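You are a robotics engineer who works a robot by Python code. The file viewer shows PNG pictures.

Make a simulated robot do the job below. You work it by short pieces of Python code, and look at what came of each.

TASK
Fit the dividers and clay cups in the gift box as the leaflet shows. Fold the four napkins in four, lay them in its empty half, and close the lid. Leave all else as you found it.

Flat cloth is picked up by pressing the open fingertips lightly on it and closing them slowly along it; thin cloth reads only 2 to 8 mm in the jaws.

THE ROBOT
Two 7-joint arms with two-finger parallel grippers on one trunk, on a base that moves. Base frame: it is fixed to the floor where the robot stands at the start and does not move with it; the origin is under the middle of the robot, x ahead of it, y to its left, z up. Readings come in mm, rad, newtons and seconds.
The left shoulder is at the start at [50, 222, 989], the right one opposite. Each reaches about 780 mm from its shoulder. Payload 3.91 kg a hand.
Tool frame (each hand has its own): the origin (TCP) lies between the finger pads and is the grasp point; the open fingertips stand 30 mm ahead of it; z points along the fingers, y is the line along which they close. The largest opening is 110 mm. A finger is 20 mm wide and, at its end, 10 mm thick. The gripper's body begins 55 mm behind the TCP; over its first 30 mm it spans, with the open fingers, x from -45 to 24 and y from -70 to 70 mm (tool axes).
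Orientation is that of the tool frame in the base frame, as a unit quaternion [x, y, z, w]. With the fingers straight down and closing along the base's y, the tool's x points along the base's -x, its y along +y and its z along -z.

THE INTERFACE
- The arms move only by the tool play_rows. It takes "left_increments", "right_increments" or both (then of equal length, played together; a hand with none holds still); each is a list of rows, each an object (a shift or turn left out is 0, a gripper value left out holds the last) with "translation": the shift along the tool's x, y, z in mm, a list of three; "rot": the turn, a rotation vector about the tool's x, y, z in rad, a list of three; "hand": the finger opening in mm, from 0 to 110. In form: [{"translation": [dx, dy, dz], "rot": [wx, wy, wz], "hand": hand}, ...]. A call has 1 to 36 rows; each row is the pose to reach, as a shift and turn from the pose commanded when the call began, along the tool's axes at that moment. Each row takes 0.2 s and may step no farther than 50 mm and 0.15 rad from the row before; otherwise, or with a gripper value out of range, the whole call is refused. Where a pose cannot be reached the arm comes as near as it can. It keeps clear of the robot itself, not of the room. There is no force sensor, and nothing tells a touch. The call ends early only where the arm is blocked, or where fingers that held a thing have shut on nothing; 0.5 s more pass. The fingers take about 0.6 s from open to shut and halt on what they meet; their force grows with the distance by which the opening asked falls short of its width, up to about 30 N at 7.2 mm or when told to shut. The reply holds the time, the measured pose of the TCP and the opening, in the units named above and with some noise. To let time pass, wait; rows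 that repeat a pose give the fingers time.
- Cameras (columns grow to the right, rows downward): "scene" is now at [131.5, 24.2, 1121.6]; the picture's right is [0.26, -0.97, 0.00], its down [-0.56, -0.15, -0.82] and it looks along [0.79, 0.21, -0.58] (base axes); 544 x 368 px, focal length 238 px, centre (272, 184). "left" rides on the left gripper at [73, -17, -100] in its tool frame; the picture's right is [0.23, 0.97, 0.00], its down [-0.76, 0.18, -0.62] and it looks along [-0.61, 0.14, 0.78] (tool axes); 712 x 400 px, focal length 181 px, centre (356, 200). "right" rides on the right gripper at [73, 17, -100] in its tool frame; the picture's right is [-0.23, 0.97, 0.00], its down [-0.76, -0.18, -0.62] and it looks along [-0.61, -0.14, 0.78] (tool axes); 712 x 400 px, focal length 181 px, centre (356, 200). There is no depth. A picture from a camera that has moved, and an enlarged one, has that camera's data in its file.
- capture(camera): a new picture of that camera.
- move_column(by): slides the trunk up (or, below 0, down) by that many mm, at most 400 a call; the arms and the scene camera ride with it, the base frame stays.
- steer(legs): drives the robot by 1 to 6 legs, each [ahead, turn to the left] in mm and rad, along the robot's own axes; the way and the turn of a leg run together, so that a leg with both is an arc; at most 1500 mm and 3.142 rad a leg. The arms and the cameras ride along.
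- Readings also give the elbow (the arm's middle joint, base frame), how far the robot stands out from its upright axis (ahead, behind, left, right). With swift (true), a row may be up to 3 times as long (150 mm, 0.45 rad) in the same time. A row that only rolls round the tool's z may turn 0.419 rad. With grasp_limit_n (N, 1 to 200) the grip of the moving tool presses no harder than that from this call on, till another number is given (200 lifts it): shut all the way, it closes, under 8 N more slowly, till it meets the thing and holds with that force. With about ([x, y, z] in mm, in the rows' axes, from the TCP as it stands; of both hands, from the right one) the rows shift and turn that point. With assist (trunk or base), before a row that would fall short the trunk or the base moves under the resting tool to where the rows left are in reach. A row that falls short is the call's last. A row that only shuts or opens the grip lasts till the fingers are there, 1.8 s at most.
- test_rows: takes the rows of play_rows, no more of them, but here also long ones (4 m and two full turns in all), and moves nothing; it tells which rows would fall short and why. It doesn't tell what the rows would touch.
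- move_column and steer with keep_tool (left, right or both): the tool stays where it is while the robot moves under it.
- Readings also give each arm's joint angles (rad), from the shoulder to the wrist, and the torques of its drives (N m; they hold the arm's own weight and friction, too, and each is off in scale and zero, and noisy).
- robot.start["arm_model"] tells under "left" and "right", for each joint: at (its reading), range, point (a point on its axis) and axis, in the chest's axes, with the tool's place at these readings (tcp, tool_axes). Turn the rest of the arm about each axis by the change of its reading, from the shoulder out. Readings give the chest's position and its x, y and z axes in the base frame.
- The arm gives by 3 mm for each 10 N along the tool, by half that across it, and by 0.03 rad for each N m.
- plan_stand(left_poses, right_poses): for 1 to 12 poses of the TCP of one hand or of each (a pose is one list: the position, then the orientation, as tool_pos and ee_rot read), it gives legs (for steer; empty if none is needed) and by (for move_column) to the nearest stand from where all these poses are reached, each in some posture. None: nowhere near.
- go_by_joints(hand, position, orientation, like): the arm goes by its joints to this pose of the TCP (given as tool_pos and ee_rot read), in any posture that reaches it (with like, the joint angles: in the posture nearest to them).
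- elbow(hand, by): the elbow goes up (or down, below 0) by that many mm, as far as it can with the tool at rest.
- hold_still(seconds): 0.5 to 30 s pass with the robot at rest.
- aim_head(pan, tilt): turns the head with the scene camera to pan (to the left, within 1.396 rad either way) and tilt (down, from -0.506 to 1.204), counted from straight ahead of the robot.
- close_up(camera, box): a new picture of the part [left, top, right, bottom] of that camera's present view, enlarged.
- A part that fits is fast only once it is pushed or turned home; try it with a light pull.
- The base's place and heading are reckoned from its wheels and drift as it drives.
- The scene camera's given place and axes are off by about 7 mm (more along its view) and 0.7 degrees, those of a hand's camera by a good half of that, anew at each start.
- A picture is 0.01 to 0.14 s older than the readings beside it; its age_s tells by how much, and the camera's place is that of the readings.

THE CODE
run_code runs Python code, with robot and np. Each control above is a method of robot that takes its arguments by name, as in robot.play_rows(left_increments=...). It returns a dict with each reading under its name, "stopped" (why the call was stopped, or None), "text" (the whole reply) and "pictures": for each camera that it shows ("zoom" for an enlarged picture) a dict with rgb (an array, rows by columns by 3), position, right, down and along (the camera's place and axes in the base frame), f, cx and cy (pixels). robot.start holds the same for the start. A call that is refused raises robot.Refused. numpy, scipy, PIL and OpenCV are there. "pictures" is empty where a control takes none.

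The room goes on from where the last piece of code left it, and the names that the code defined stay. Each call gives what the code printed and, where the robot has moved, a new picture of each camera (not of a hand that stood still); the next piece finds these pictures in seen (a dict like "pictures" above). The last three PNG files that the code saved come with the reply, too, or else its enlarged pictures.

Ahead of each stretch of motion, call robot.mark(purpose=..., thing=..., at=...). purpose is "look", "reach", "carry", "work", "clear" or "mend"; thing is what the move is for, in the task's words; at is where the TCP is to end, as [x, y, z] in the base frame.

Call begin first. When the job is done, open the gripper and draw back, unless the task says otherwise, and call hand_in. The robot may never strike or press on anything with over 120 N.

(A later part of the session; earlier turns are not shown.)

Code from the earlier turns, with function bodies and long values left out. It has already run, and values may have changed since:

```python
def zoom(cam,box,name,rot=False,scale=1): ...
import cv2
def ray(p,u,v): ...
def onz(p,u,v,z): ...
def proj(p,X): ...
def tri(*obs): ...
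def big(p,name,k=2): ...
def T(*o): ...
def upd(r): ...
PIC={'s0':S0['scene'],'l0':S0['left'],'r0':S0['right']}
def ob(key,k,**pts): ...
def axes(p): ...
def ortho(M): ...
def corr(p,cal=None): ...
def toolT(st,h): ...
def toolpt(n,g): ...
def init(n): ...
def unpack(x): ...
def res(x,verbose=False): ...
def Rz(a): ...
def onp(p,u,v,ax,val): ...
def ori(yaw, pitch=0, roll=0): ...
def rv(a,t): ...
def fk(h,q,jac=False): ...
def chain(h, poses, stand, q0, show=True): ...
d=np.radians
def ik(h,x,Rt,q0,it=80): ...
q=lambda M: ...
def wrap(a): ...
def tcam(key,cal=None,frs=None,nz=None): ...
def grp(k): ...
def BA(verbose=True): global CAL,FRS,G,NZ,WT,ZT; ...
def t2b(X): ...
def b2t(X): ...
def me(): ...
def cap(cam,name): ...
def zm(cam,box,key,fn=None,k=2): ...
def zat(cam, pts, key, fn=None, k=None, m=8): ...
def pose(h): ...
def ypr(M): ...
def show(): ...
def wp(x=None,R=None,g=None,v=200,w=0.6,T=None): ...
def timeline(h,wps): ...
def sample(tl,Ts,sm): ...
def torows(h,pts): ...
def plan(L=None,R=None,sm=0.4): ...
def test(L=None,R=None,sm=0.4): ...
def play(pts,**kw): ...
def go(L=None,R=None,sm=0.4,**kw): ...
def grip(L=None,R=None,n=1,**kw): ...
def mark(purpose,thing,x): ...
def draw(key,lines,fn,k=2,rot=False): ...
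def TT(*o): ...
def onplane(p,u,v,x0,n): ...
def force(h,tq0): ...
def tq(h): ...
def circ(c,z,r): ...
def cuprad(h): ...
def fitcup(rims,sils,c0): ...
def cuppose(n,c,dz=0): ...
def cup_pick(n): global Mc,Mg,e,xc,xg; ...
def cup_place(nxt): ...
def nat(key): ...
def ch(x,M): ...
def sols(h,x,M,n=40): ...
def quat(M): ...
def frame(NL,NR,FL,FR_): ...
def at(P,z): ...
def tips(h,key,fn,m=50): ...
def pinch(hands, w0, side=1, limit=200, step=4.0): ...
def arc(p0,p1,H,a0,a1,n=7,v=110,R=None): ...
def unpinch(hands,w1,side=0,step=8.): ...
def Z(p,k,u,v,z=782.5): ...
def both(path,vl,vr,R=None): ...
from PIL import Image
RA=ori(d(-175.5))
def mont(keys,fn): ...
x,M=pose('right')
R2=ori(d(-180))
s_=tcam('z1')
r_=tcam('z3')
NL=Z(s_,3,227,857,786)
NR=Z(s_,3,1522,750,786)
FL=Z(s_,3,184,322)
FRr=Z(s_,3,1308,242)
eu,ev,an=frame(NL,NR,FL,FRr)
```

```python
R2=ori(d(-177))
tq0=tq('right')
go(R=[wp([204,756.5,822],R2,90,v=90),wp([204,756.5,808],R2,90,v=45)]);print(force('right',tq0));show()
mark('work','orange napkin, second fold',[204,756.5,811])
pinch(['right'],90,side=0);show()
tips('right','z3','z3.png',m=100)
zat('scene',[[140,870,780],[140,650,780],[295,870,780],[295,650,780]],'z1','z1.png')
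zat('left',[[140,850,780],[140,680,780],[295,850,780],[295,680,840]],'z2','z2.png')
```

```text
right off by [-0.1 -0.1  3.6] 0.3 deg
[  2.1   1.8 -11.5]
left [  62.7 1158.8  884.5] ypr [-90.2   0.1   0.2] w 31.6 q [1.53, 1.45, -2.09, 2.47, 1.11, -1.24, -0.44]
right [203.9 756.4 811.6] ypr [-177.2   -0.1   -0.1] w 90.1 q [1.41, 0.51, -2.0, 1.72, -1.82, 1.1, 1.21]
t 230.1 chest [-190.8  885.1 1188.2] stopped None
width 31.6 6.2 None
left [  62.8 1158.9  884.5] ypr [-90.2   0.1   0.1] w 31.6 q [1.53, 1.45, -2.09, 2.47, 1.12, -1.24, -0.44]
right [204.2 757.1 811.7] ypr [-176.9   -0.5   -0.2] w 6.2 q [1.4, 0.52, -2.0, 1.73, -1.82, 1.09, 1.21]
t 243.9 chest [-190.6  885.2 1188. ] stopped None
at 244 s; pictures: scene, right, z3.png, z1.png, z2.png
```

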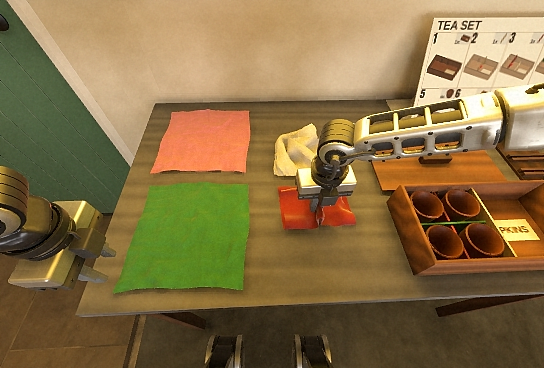

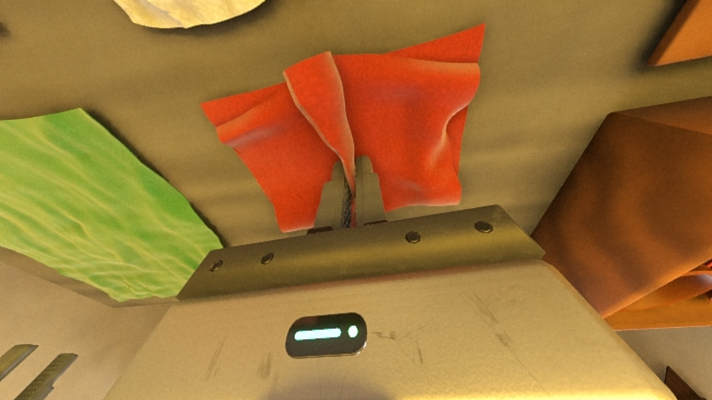

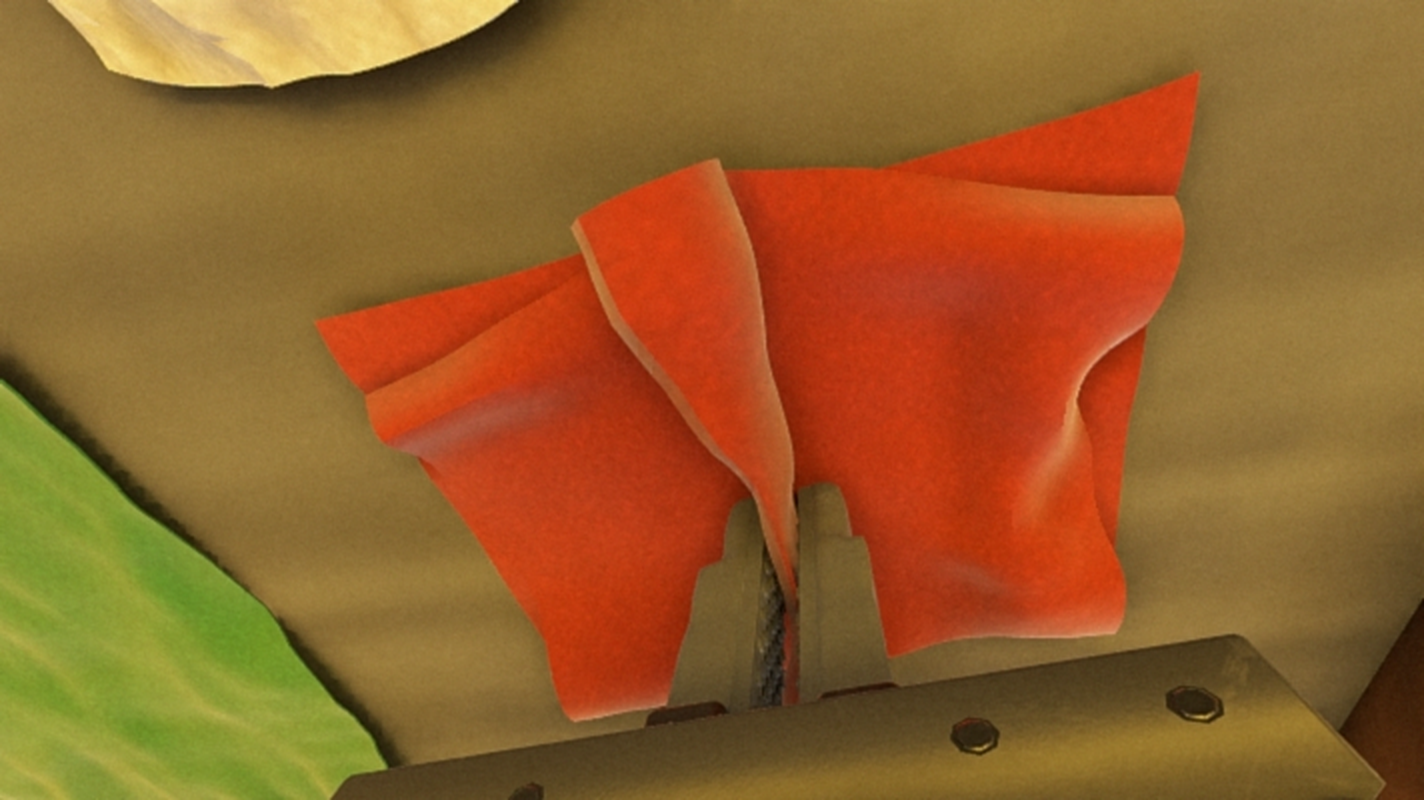

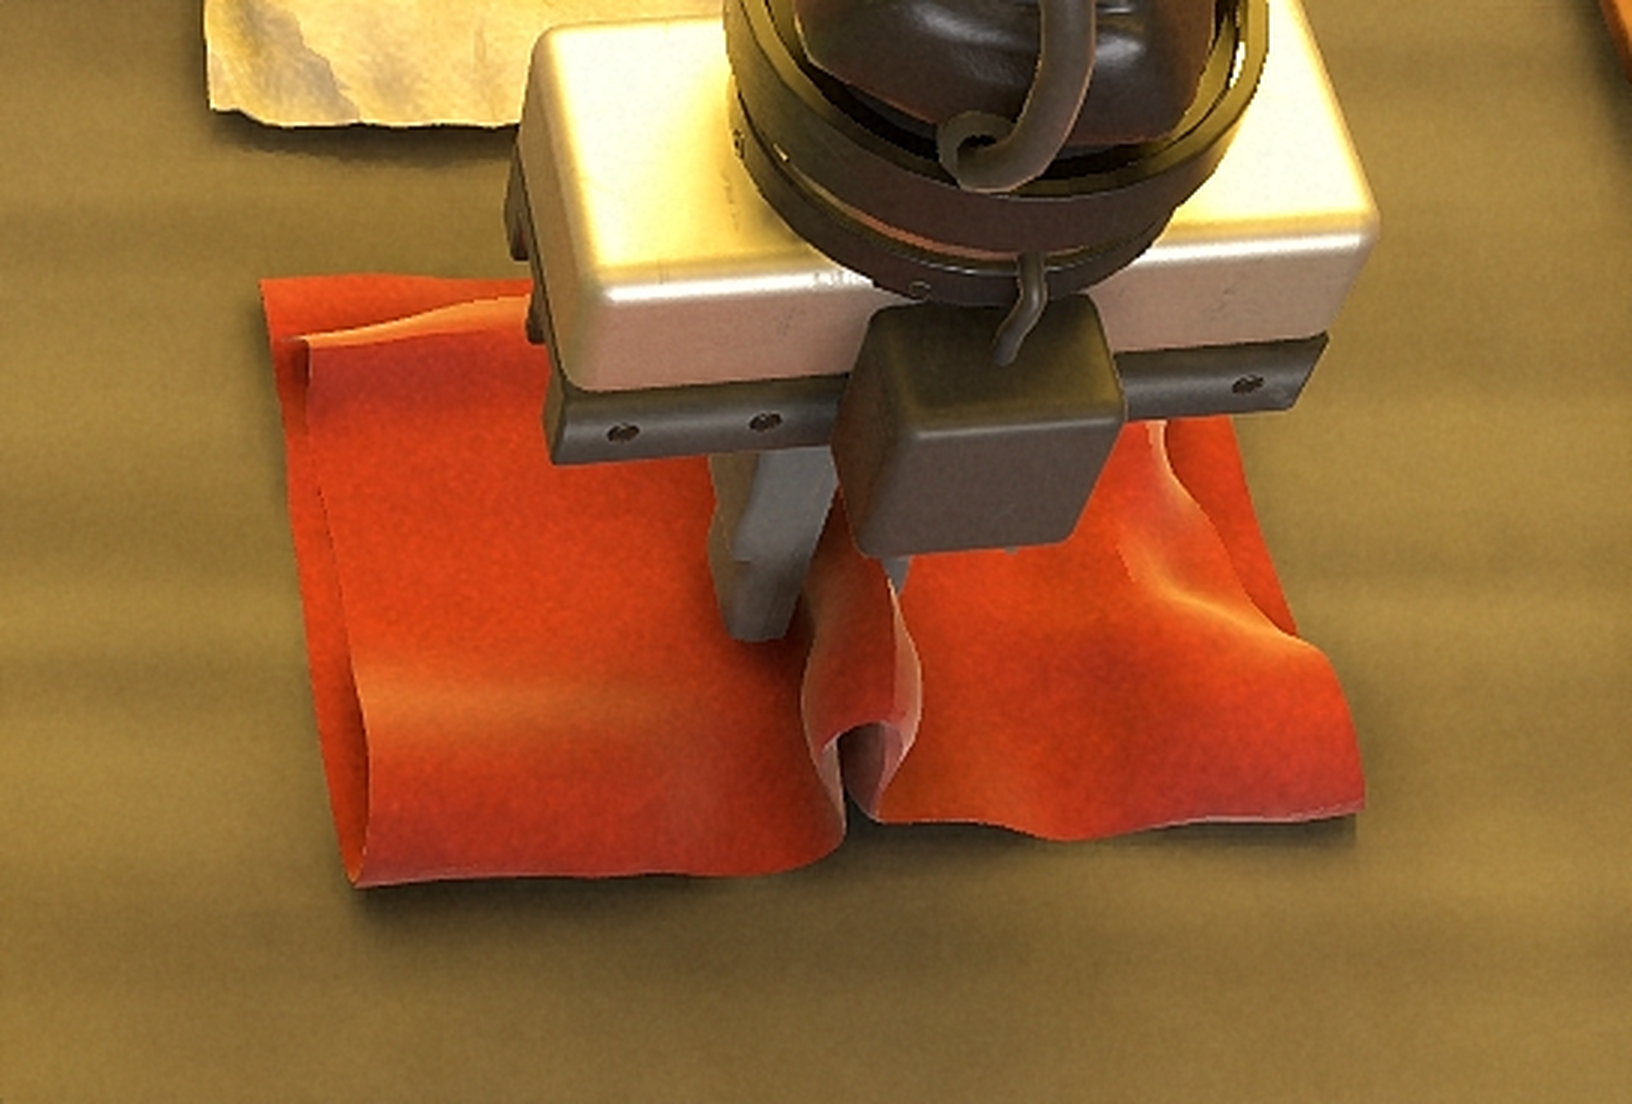

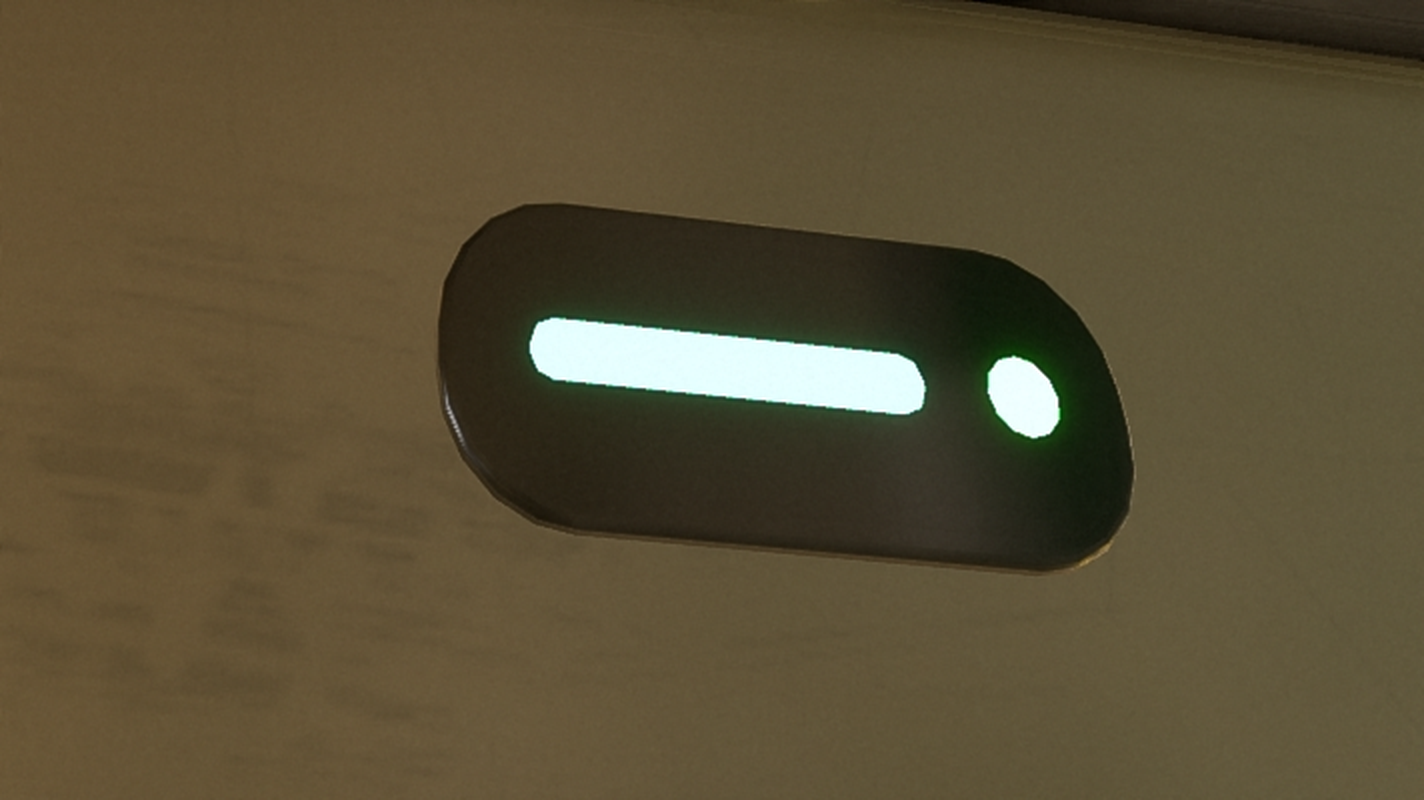

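```python
x,M=pose('right')
go(R=[wp([x[0],x[1],860],R2,v=60)]);show()
tips('right','z3','z3.png',m=110)
zat('scene',[[140,870,780],[140,650,780],[295,870,780],[295,650,780]],'z1','z1.png')
```

```text
right off by [-0.3 -0.2 -4.1] 0.6 deg
left [  63.2 1158.7  884.5] ypr [-90.2   0.1   0.1] w 31.6 q [1.53, 1.46, -2.09, 2.47, 1.12, -1.24, -0.44]
right [204.  756.9 855.9] ypr [-177.3    0.5    0. ] w 2.7 q [1.48, 0.55, -1.95, 1.8, -1.74, 1.18, 1.21]
t 245.6 chest [-190.   885.1 1188. ] stopped None
at 246 s; pictures: scene, right, z3.png, z1.png
```

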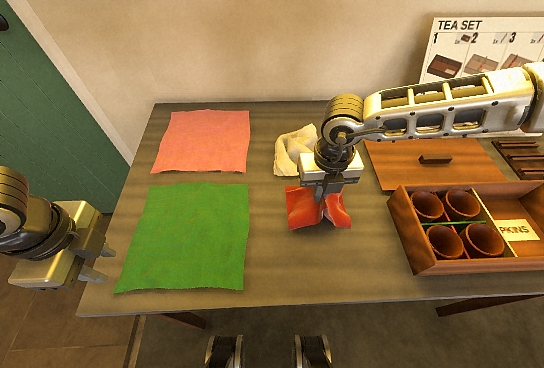

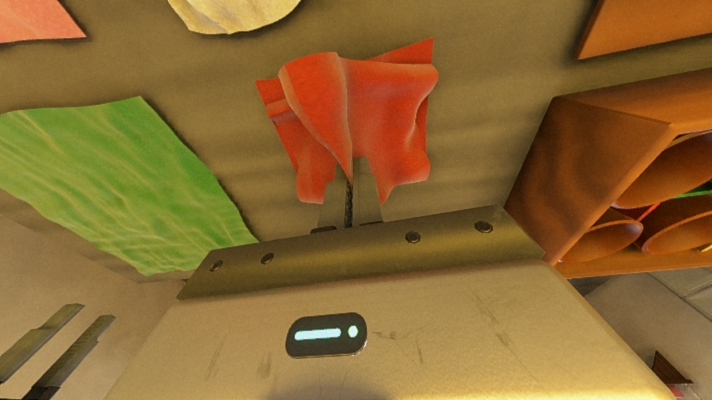

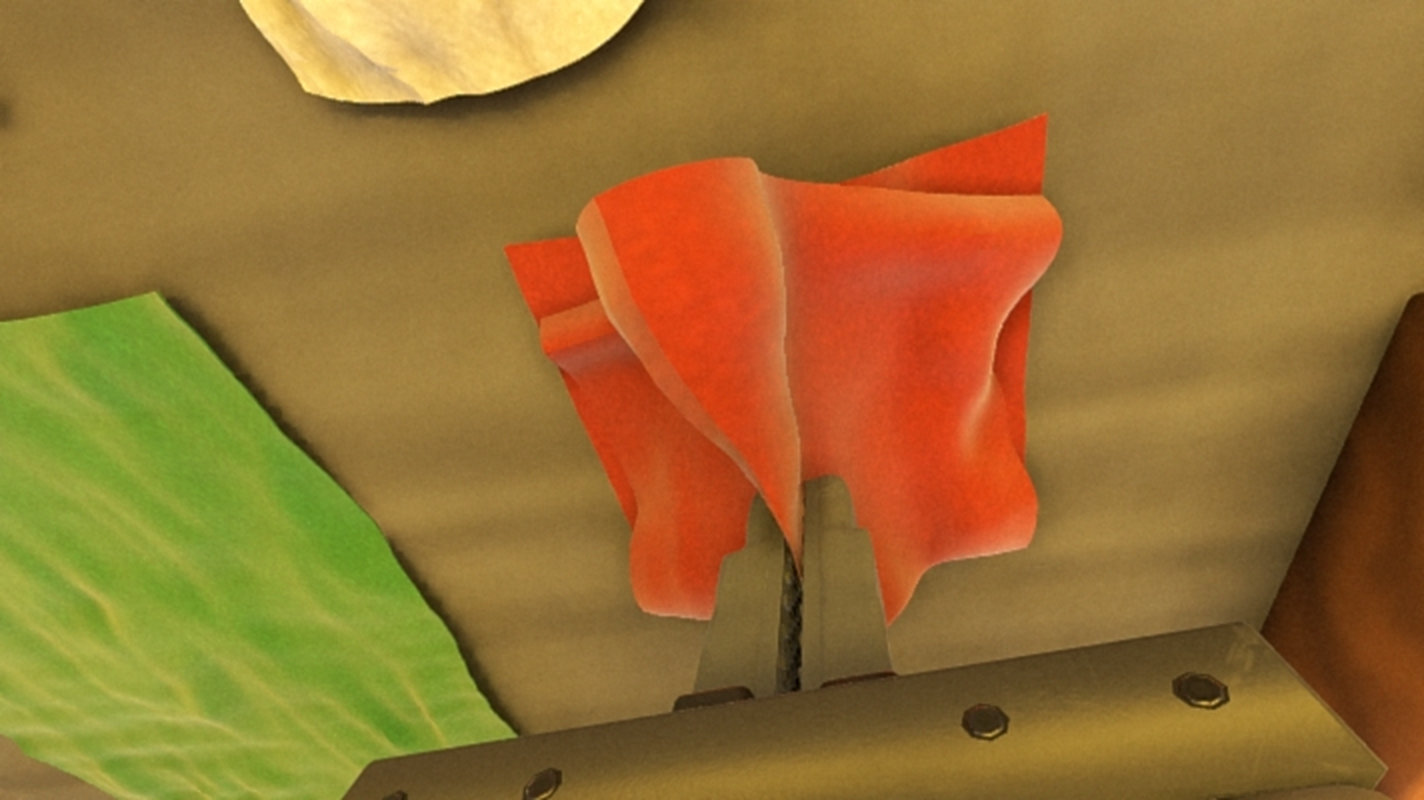

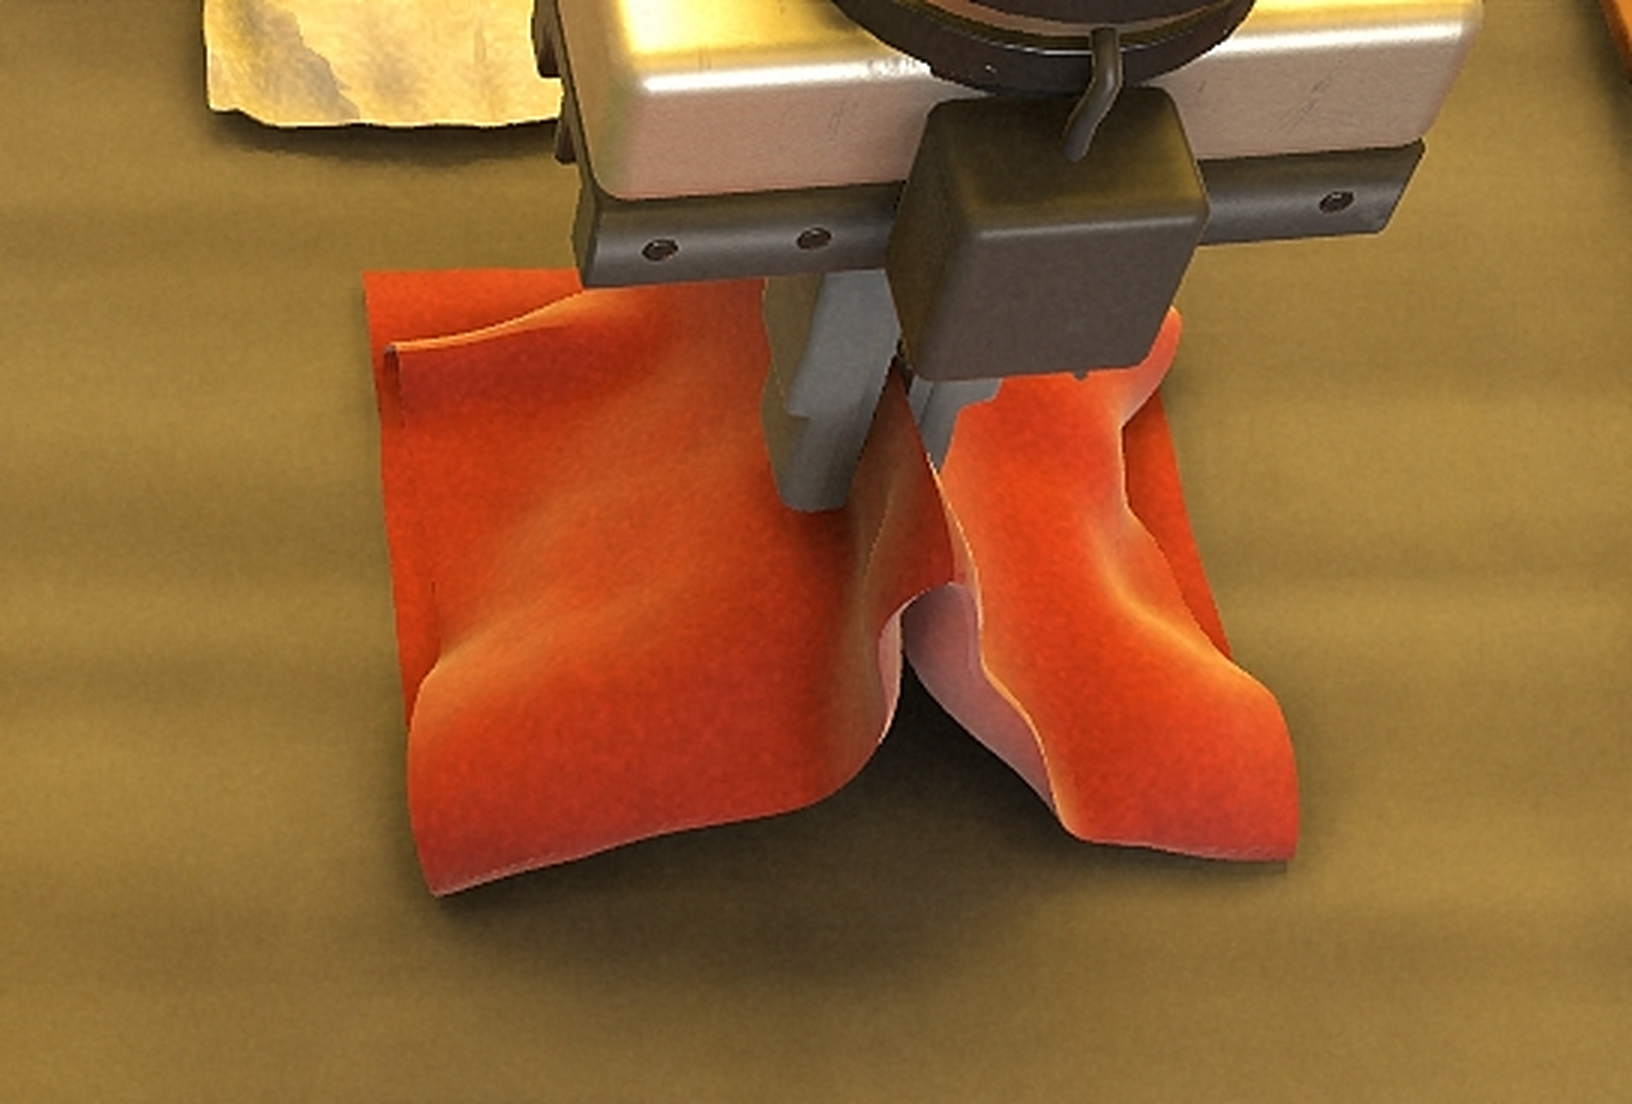

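```python
mark('carry','orange napkin',[170,700,925])
go(R=[wp([202,754,895],R2,v=90),wp([180,715,925],ori(d(-180)),v=110)]);show()
tips('right','z3','z3.png',m=90)
zat('scene',[[110,810,800],[110,630,800],[255,810,900],[255,630,900]],'z1','z1.png')
```

```text
left [  63.2 1158.7  884.4] ypr [-90.2   0.1   0.1] w 31.6 q [1.53, 1.46, -2.09, 2.47, 1.12, -1.24, -0.44]
right [180.3 714.6 925.2] ypr [-180.     0.1    0.4] w 2.7 q [1.65, 0.75, -1.92, 2.03, -1.65, 1.28, 1.24]
t 247.5 chest [-189.9  885.1 1187.6] stopped None
at 248 s; pictures: scene, right, z3.png, z1.png
```

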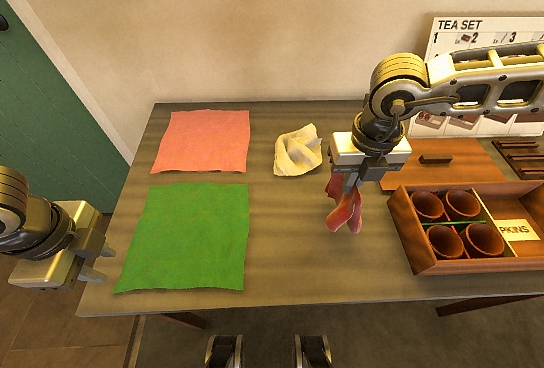

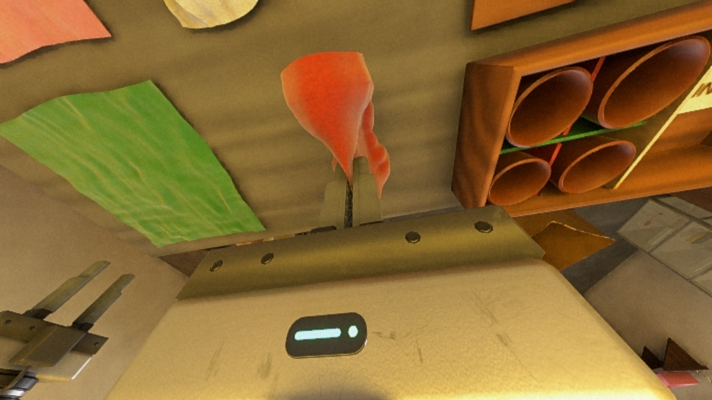

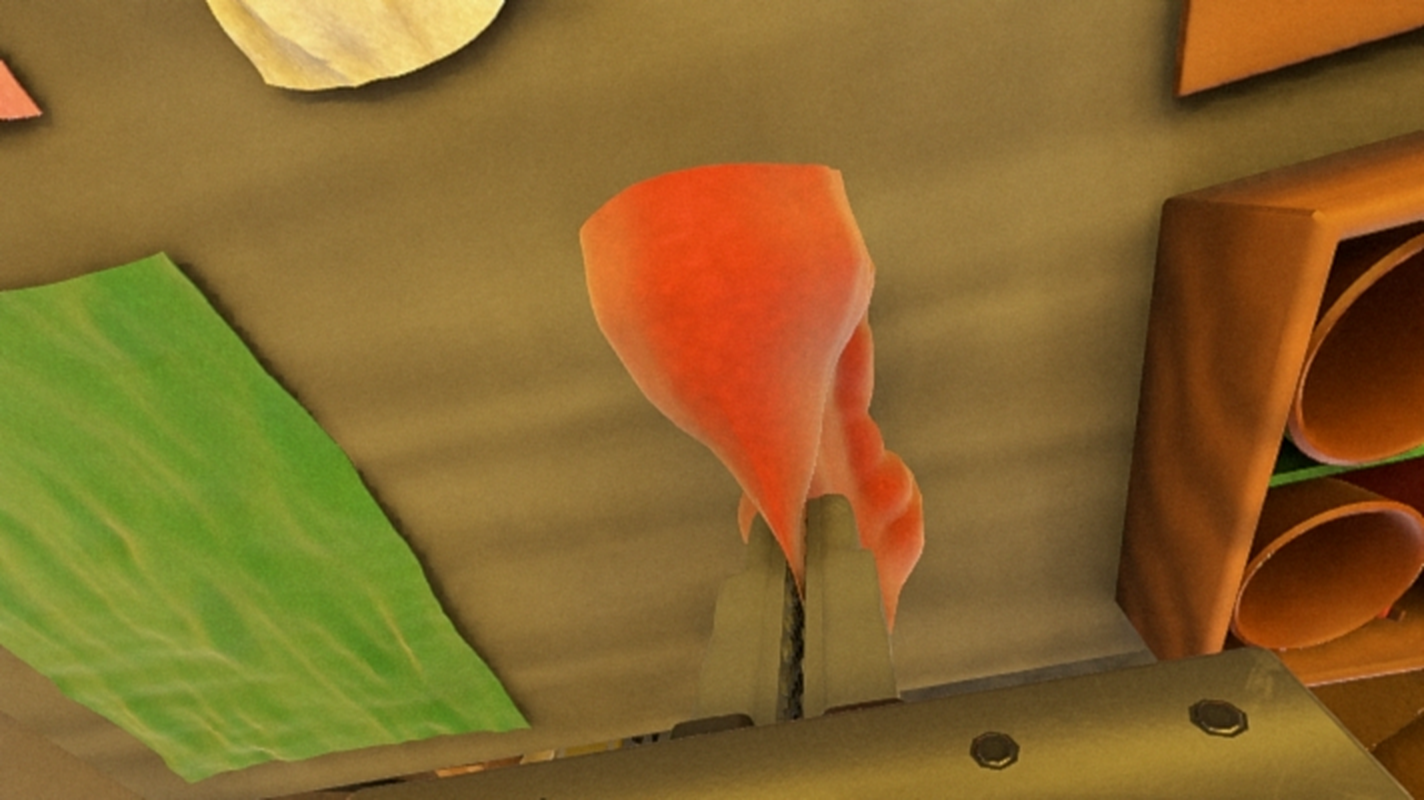

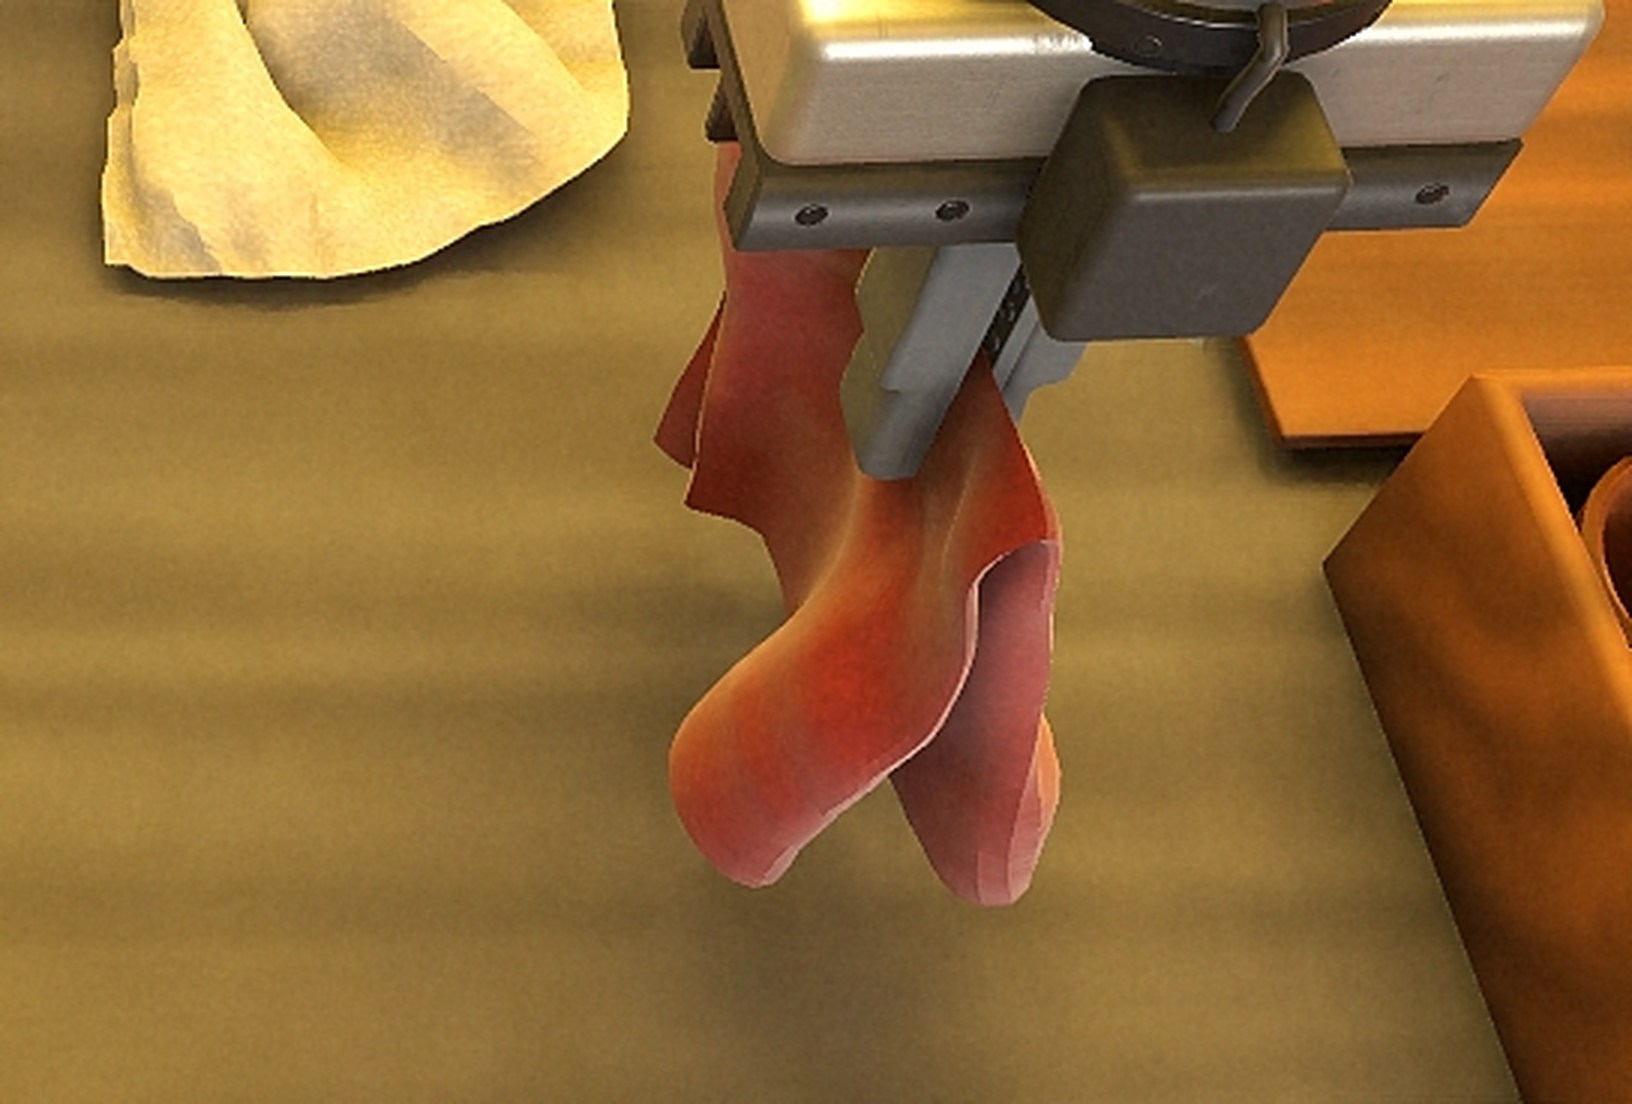

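```python
R2=ori(d(-180))
W_=[wp([150,640,985],R2,v=200),wp([120,400,990],R2,v=220),wp([117,240,975],R2,v=200),wp([117,212,925],R2,v=130),wp([117,250,908],R2,v=100),wp([117,285,888],R2,v=100),wp([117,312,858],R2,v=90),wp([117,340,843],R2,v=70)]
test(R=W_)
mark('carry','orange napkin',[117,340,843])
go(R=W_);show()
tips('right','z3','z3.png',m=110)
zat('scene',[[40,430,780],[40,240,780],[215,430,860],[215,240,860]],'z1','z1.png')
```

```text
25 rows: every row is in reach
left [  63.2 1158.7  884.4] ypr [-90.2   0.1   0.1] w 31.6 q [1.53, 1.46, -2.09, 2.47, 1.12, -1.24, -0.44]
right [116.9 339.9 841.9] ypr [-180.    -0.1   -0. ] w 2.7 q [1.38, 1.53, -1.9, 1.56, -1.57, 1.05, -0.02]
t 253.8 chest [-190.   885.1 1187.6] stopped None
at 254 s; pictures: scene, right, z3.png, z1.png
```

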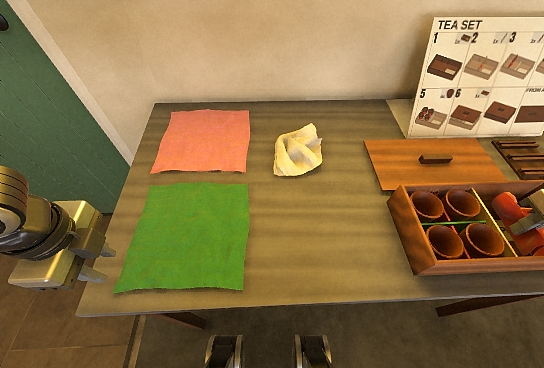

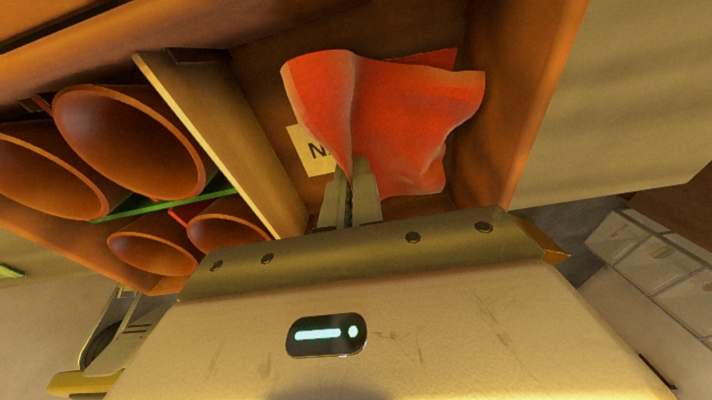

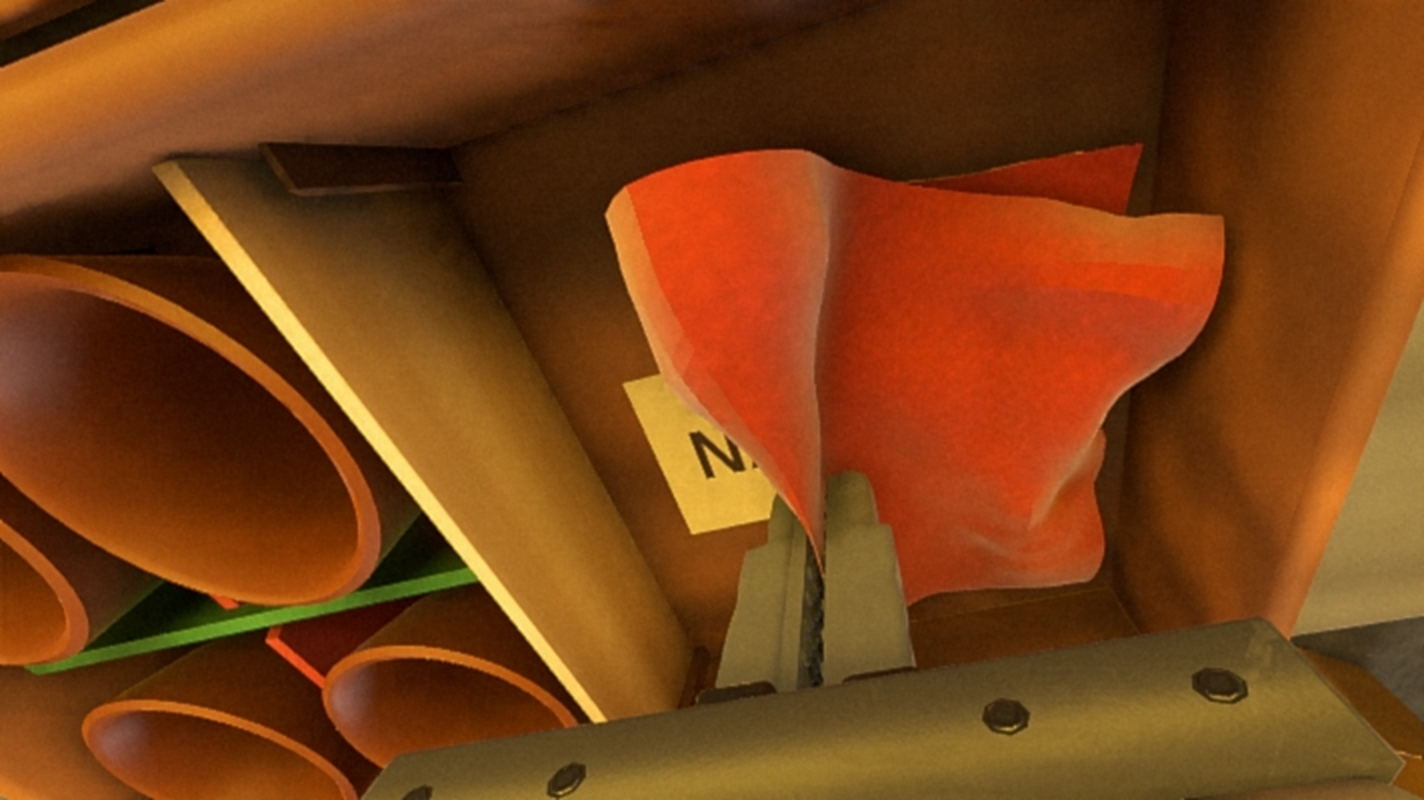

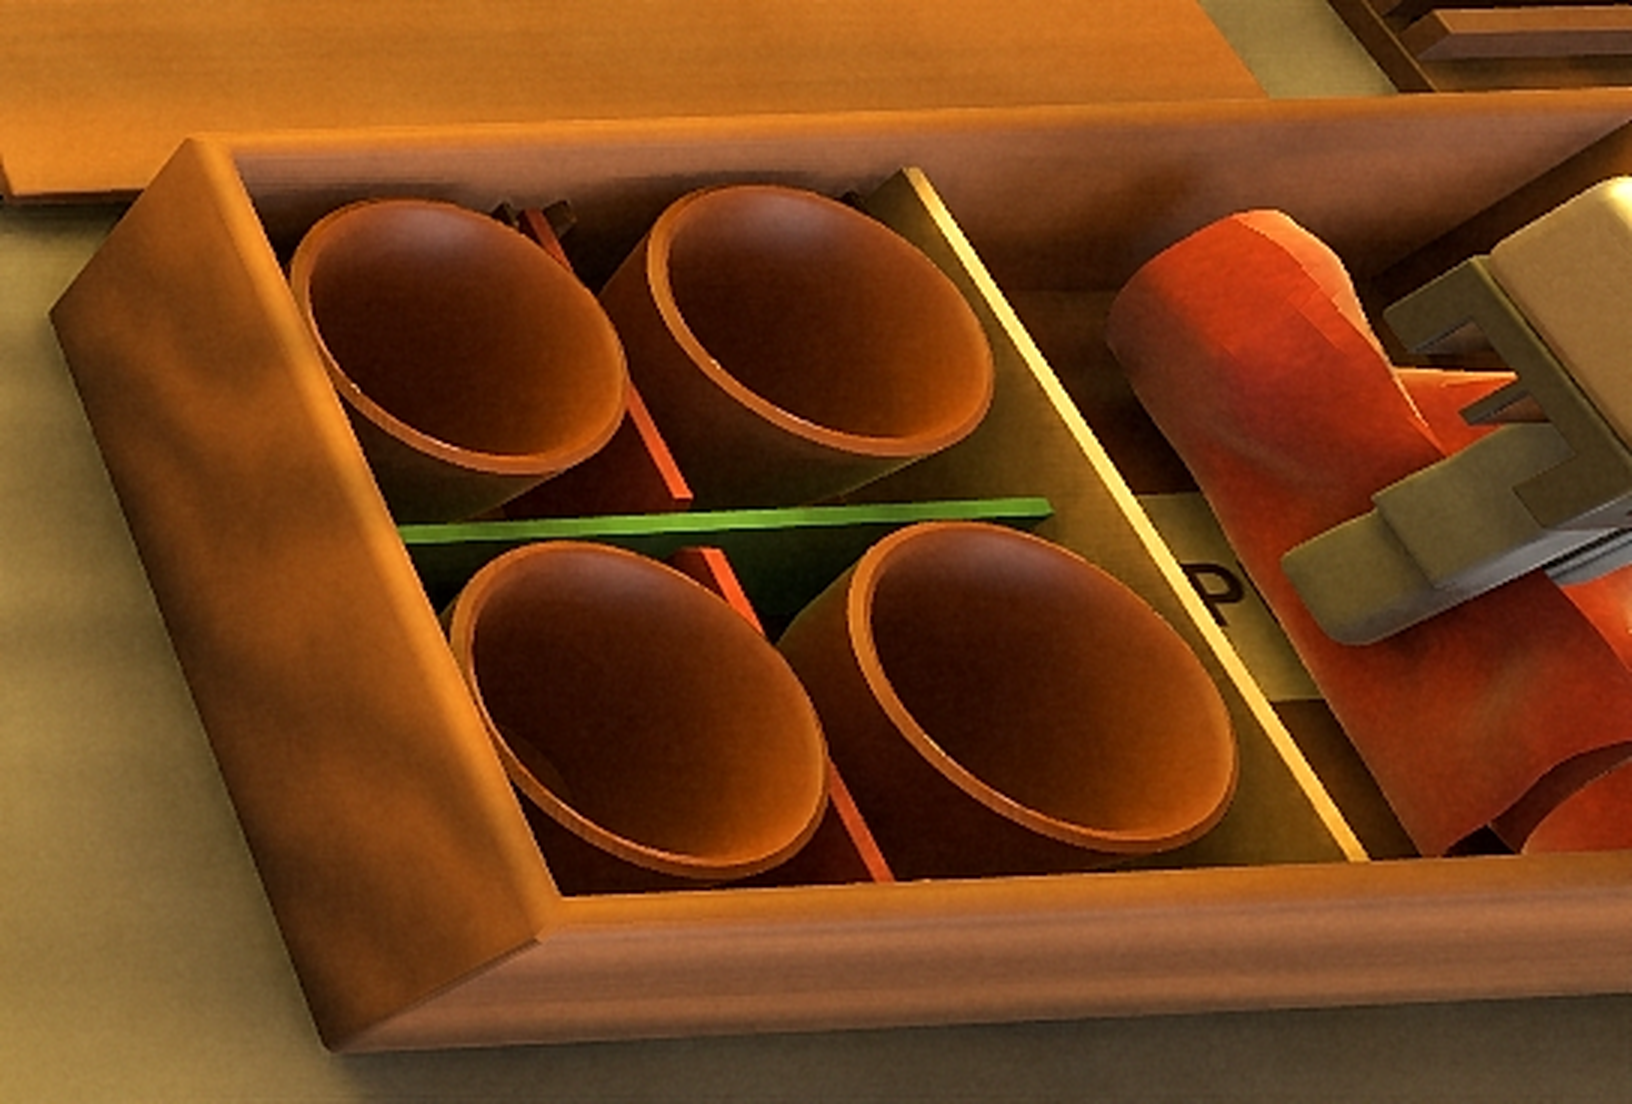

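```python
r_=tcam('z3')
for z in (790,800,810): print(z,Z(r_,2,1141,145,z),Z(r_,2,1222,217,z),Z(r_,2,1097,578,z),Z(r_,2,915,600,z))
print('floor corner',Z(r_,2,1113,588,785.5),Z(r_,2,1165,50,785.5),Z(r_,2,457,150,785.5))
print(TT(('z3',2,612,205),('z1',3,1262,210)))
```

```text
790 [175.1 259.  790. ] [157.8 239.6 790. ] [ 58.8 260.5 790. ] [ 63.1 322.6 790. ]
800 [175.9 263.2 800. ] [159.6 245.1 800. ] [ 67.1 264.6 800. ] [ 71.2 322.6 800. ]
810 [176.6 267.4 810. ] [161.5 250.6 810. ] [ 75.5 268.7 810. ] [ 79.3 322.7 810. ]
floor corner [ 49.1 252.8 785.5] [189.2 254.1 785.5] [207.9 404.1 785.5]
(array([188.2, 352.3, 853.9]), array([0.8, 0.8]))
at 254 s; pictures: none, as the robot has not moved
```

```python
go(R=[wp([116,348,832],R2,v=50)])
mark('clear','orange napkin',[116,380,915])
unpinch(['right'],34,side=-1)
x,M=pose('right');print(x)
go(R=[wp([116,x[1]+12,836],R2,v=50),wp([116,x[1]+17,862],R2,v=80),wp([116,x[1]+17,915],R2,v=130)]);show()
zat('right',[[49,411,786],[49,253,786],[209,411,786],[209,253,786]],'z3','z3.png',m=15)
zat('scene',[[40,430,780],[40,240,780],[215,430,860],[215,240,860]],'z1','z1.png')
```

```text
width 31.6 33.9 None
[115.7 364.1 831.8]
left [  63.2 1158.7  884.4] ypr [-90.2   0.1   0.1] w 31.6 q [1.53, 1.46, -2.09, 2.47, 1.12, -1.24, -0.44]
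right [115.8 381.1 914.9] ypr [-179.8   -0.1   -0. ] w 33.9 q [1.46, 1.63, -1.74, 1.8, -1.63, 1.3, 0.14]
t 258.2 chest [-190.   885.1 1187.6] stopped None
at 258 s; pictures: scene, right, z3.png, z1.png
```

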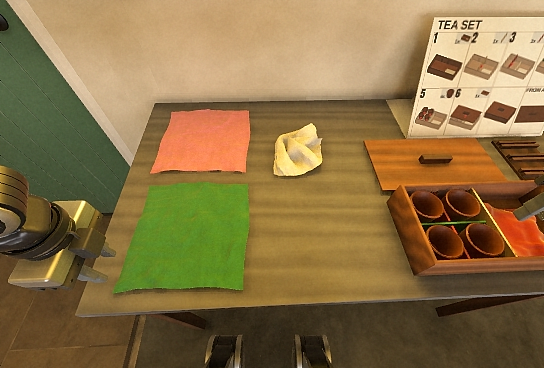

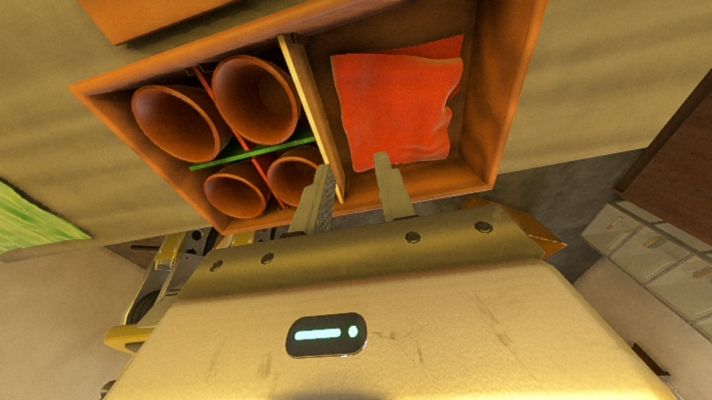

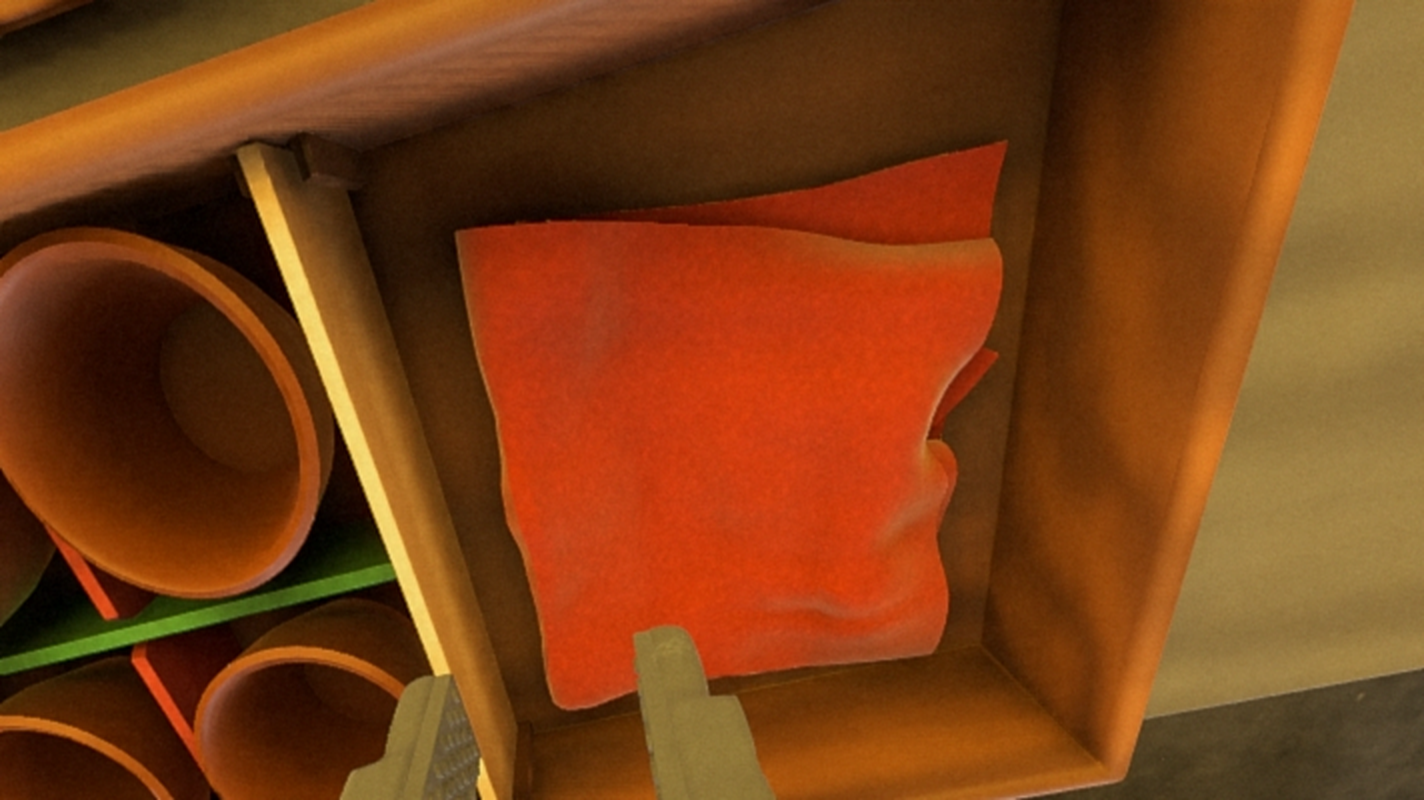

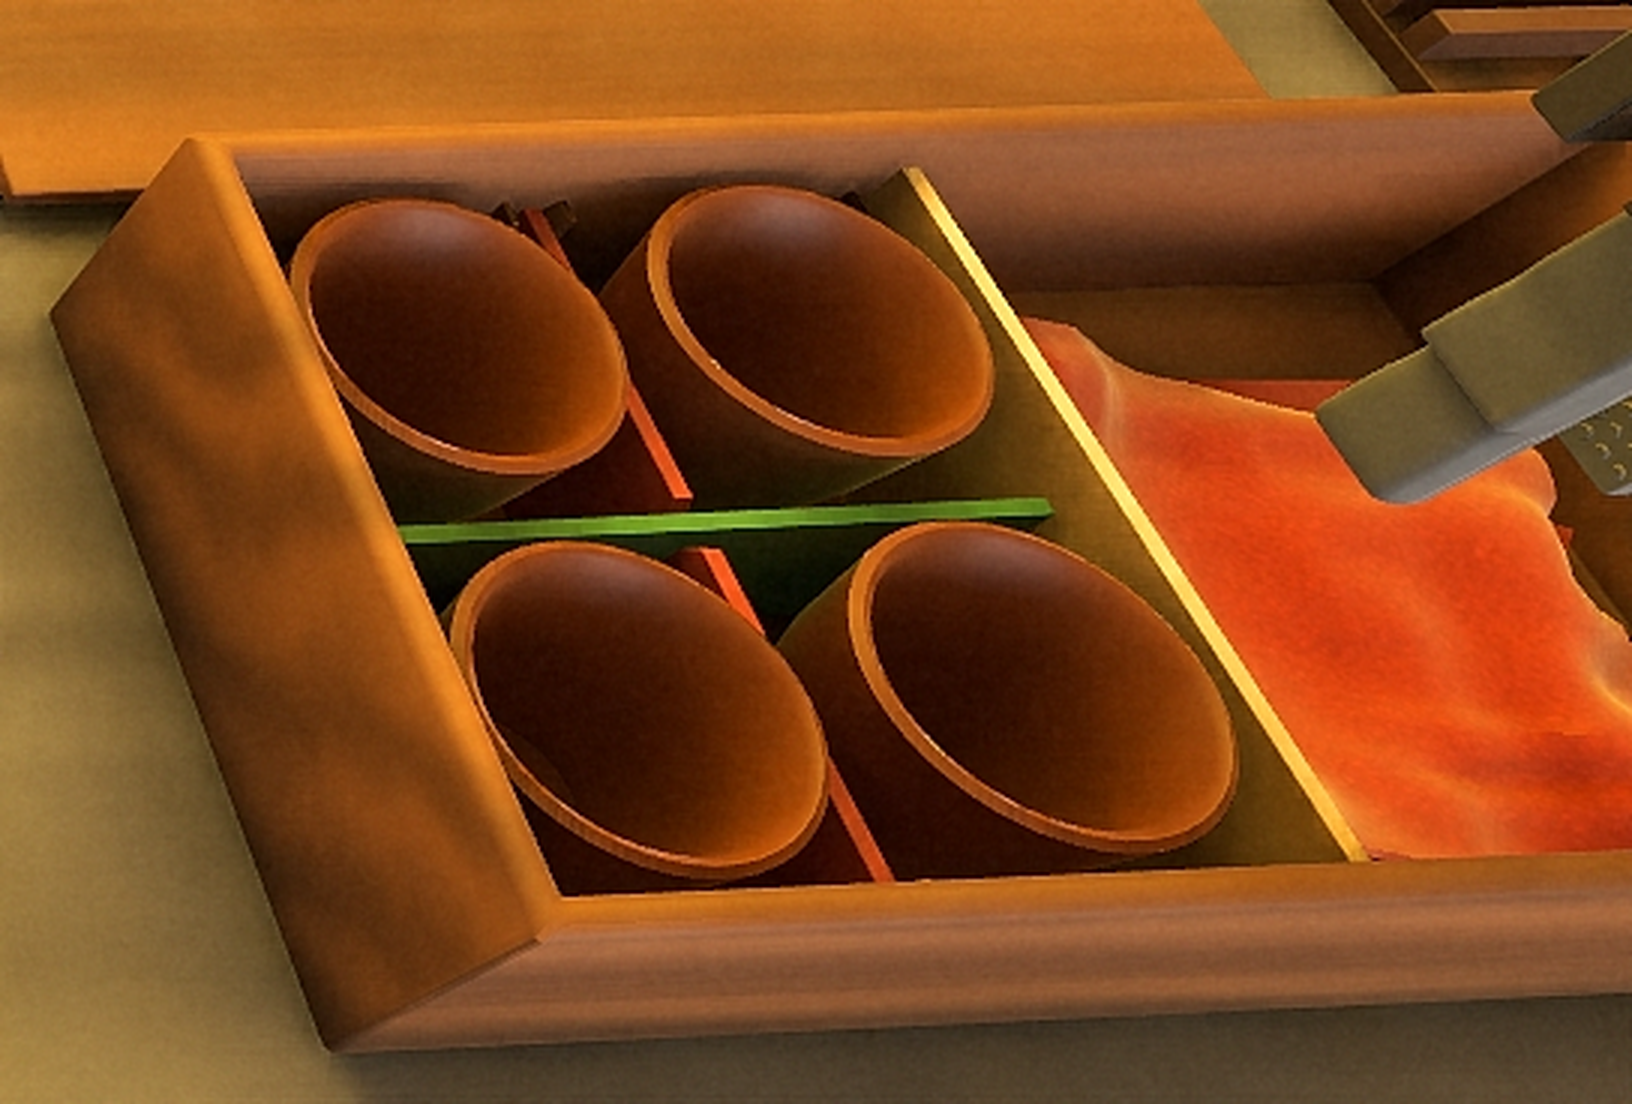

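```python
r_=tcam('z3')
for p_ in [(1005,142),(995,240),(996,352),(935,652),(560,707),(457,232)]: print(p_,Z(r_,2,*p_,788),Z(r_,2,*p_,797))
zat('right',[[90,310,786],[90,250,786],[195,310,786],[195,250,786]],'z2','z2.png',m=5)
im=cv2.resize(PIC['z2']['rgb'],None,fx=2,fy=2,interpolation=cv2.INTER_CUBIC).astype(float)
Image.fromarray((255*(im/255)**0.6).astype(np.uint8)).save('z2.png')
```

```text
(1005, 142) [177.6 264.  788. ] [177.8 267.9 797. ]
(995, 240) [159.7 263.9 788. ] [160.7 267.9 797. ]
(996, 352) [135.6 260.8 788. ] [137.5 264.9 797. ]
(935, 652) [ 51.7 269.5 788. ] [ 56.9 273.3 797. ]
(560, 707) [ 59.2 394.2 788. ] [ 64.2 393.  797. ]
(457, 232) [190.1 389.1 788. ] [189.9 388.1 797. ]
at 258 s; pictures: z2.png
```

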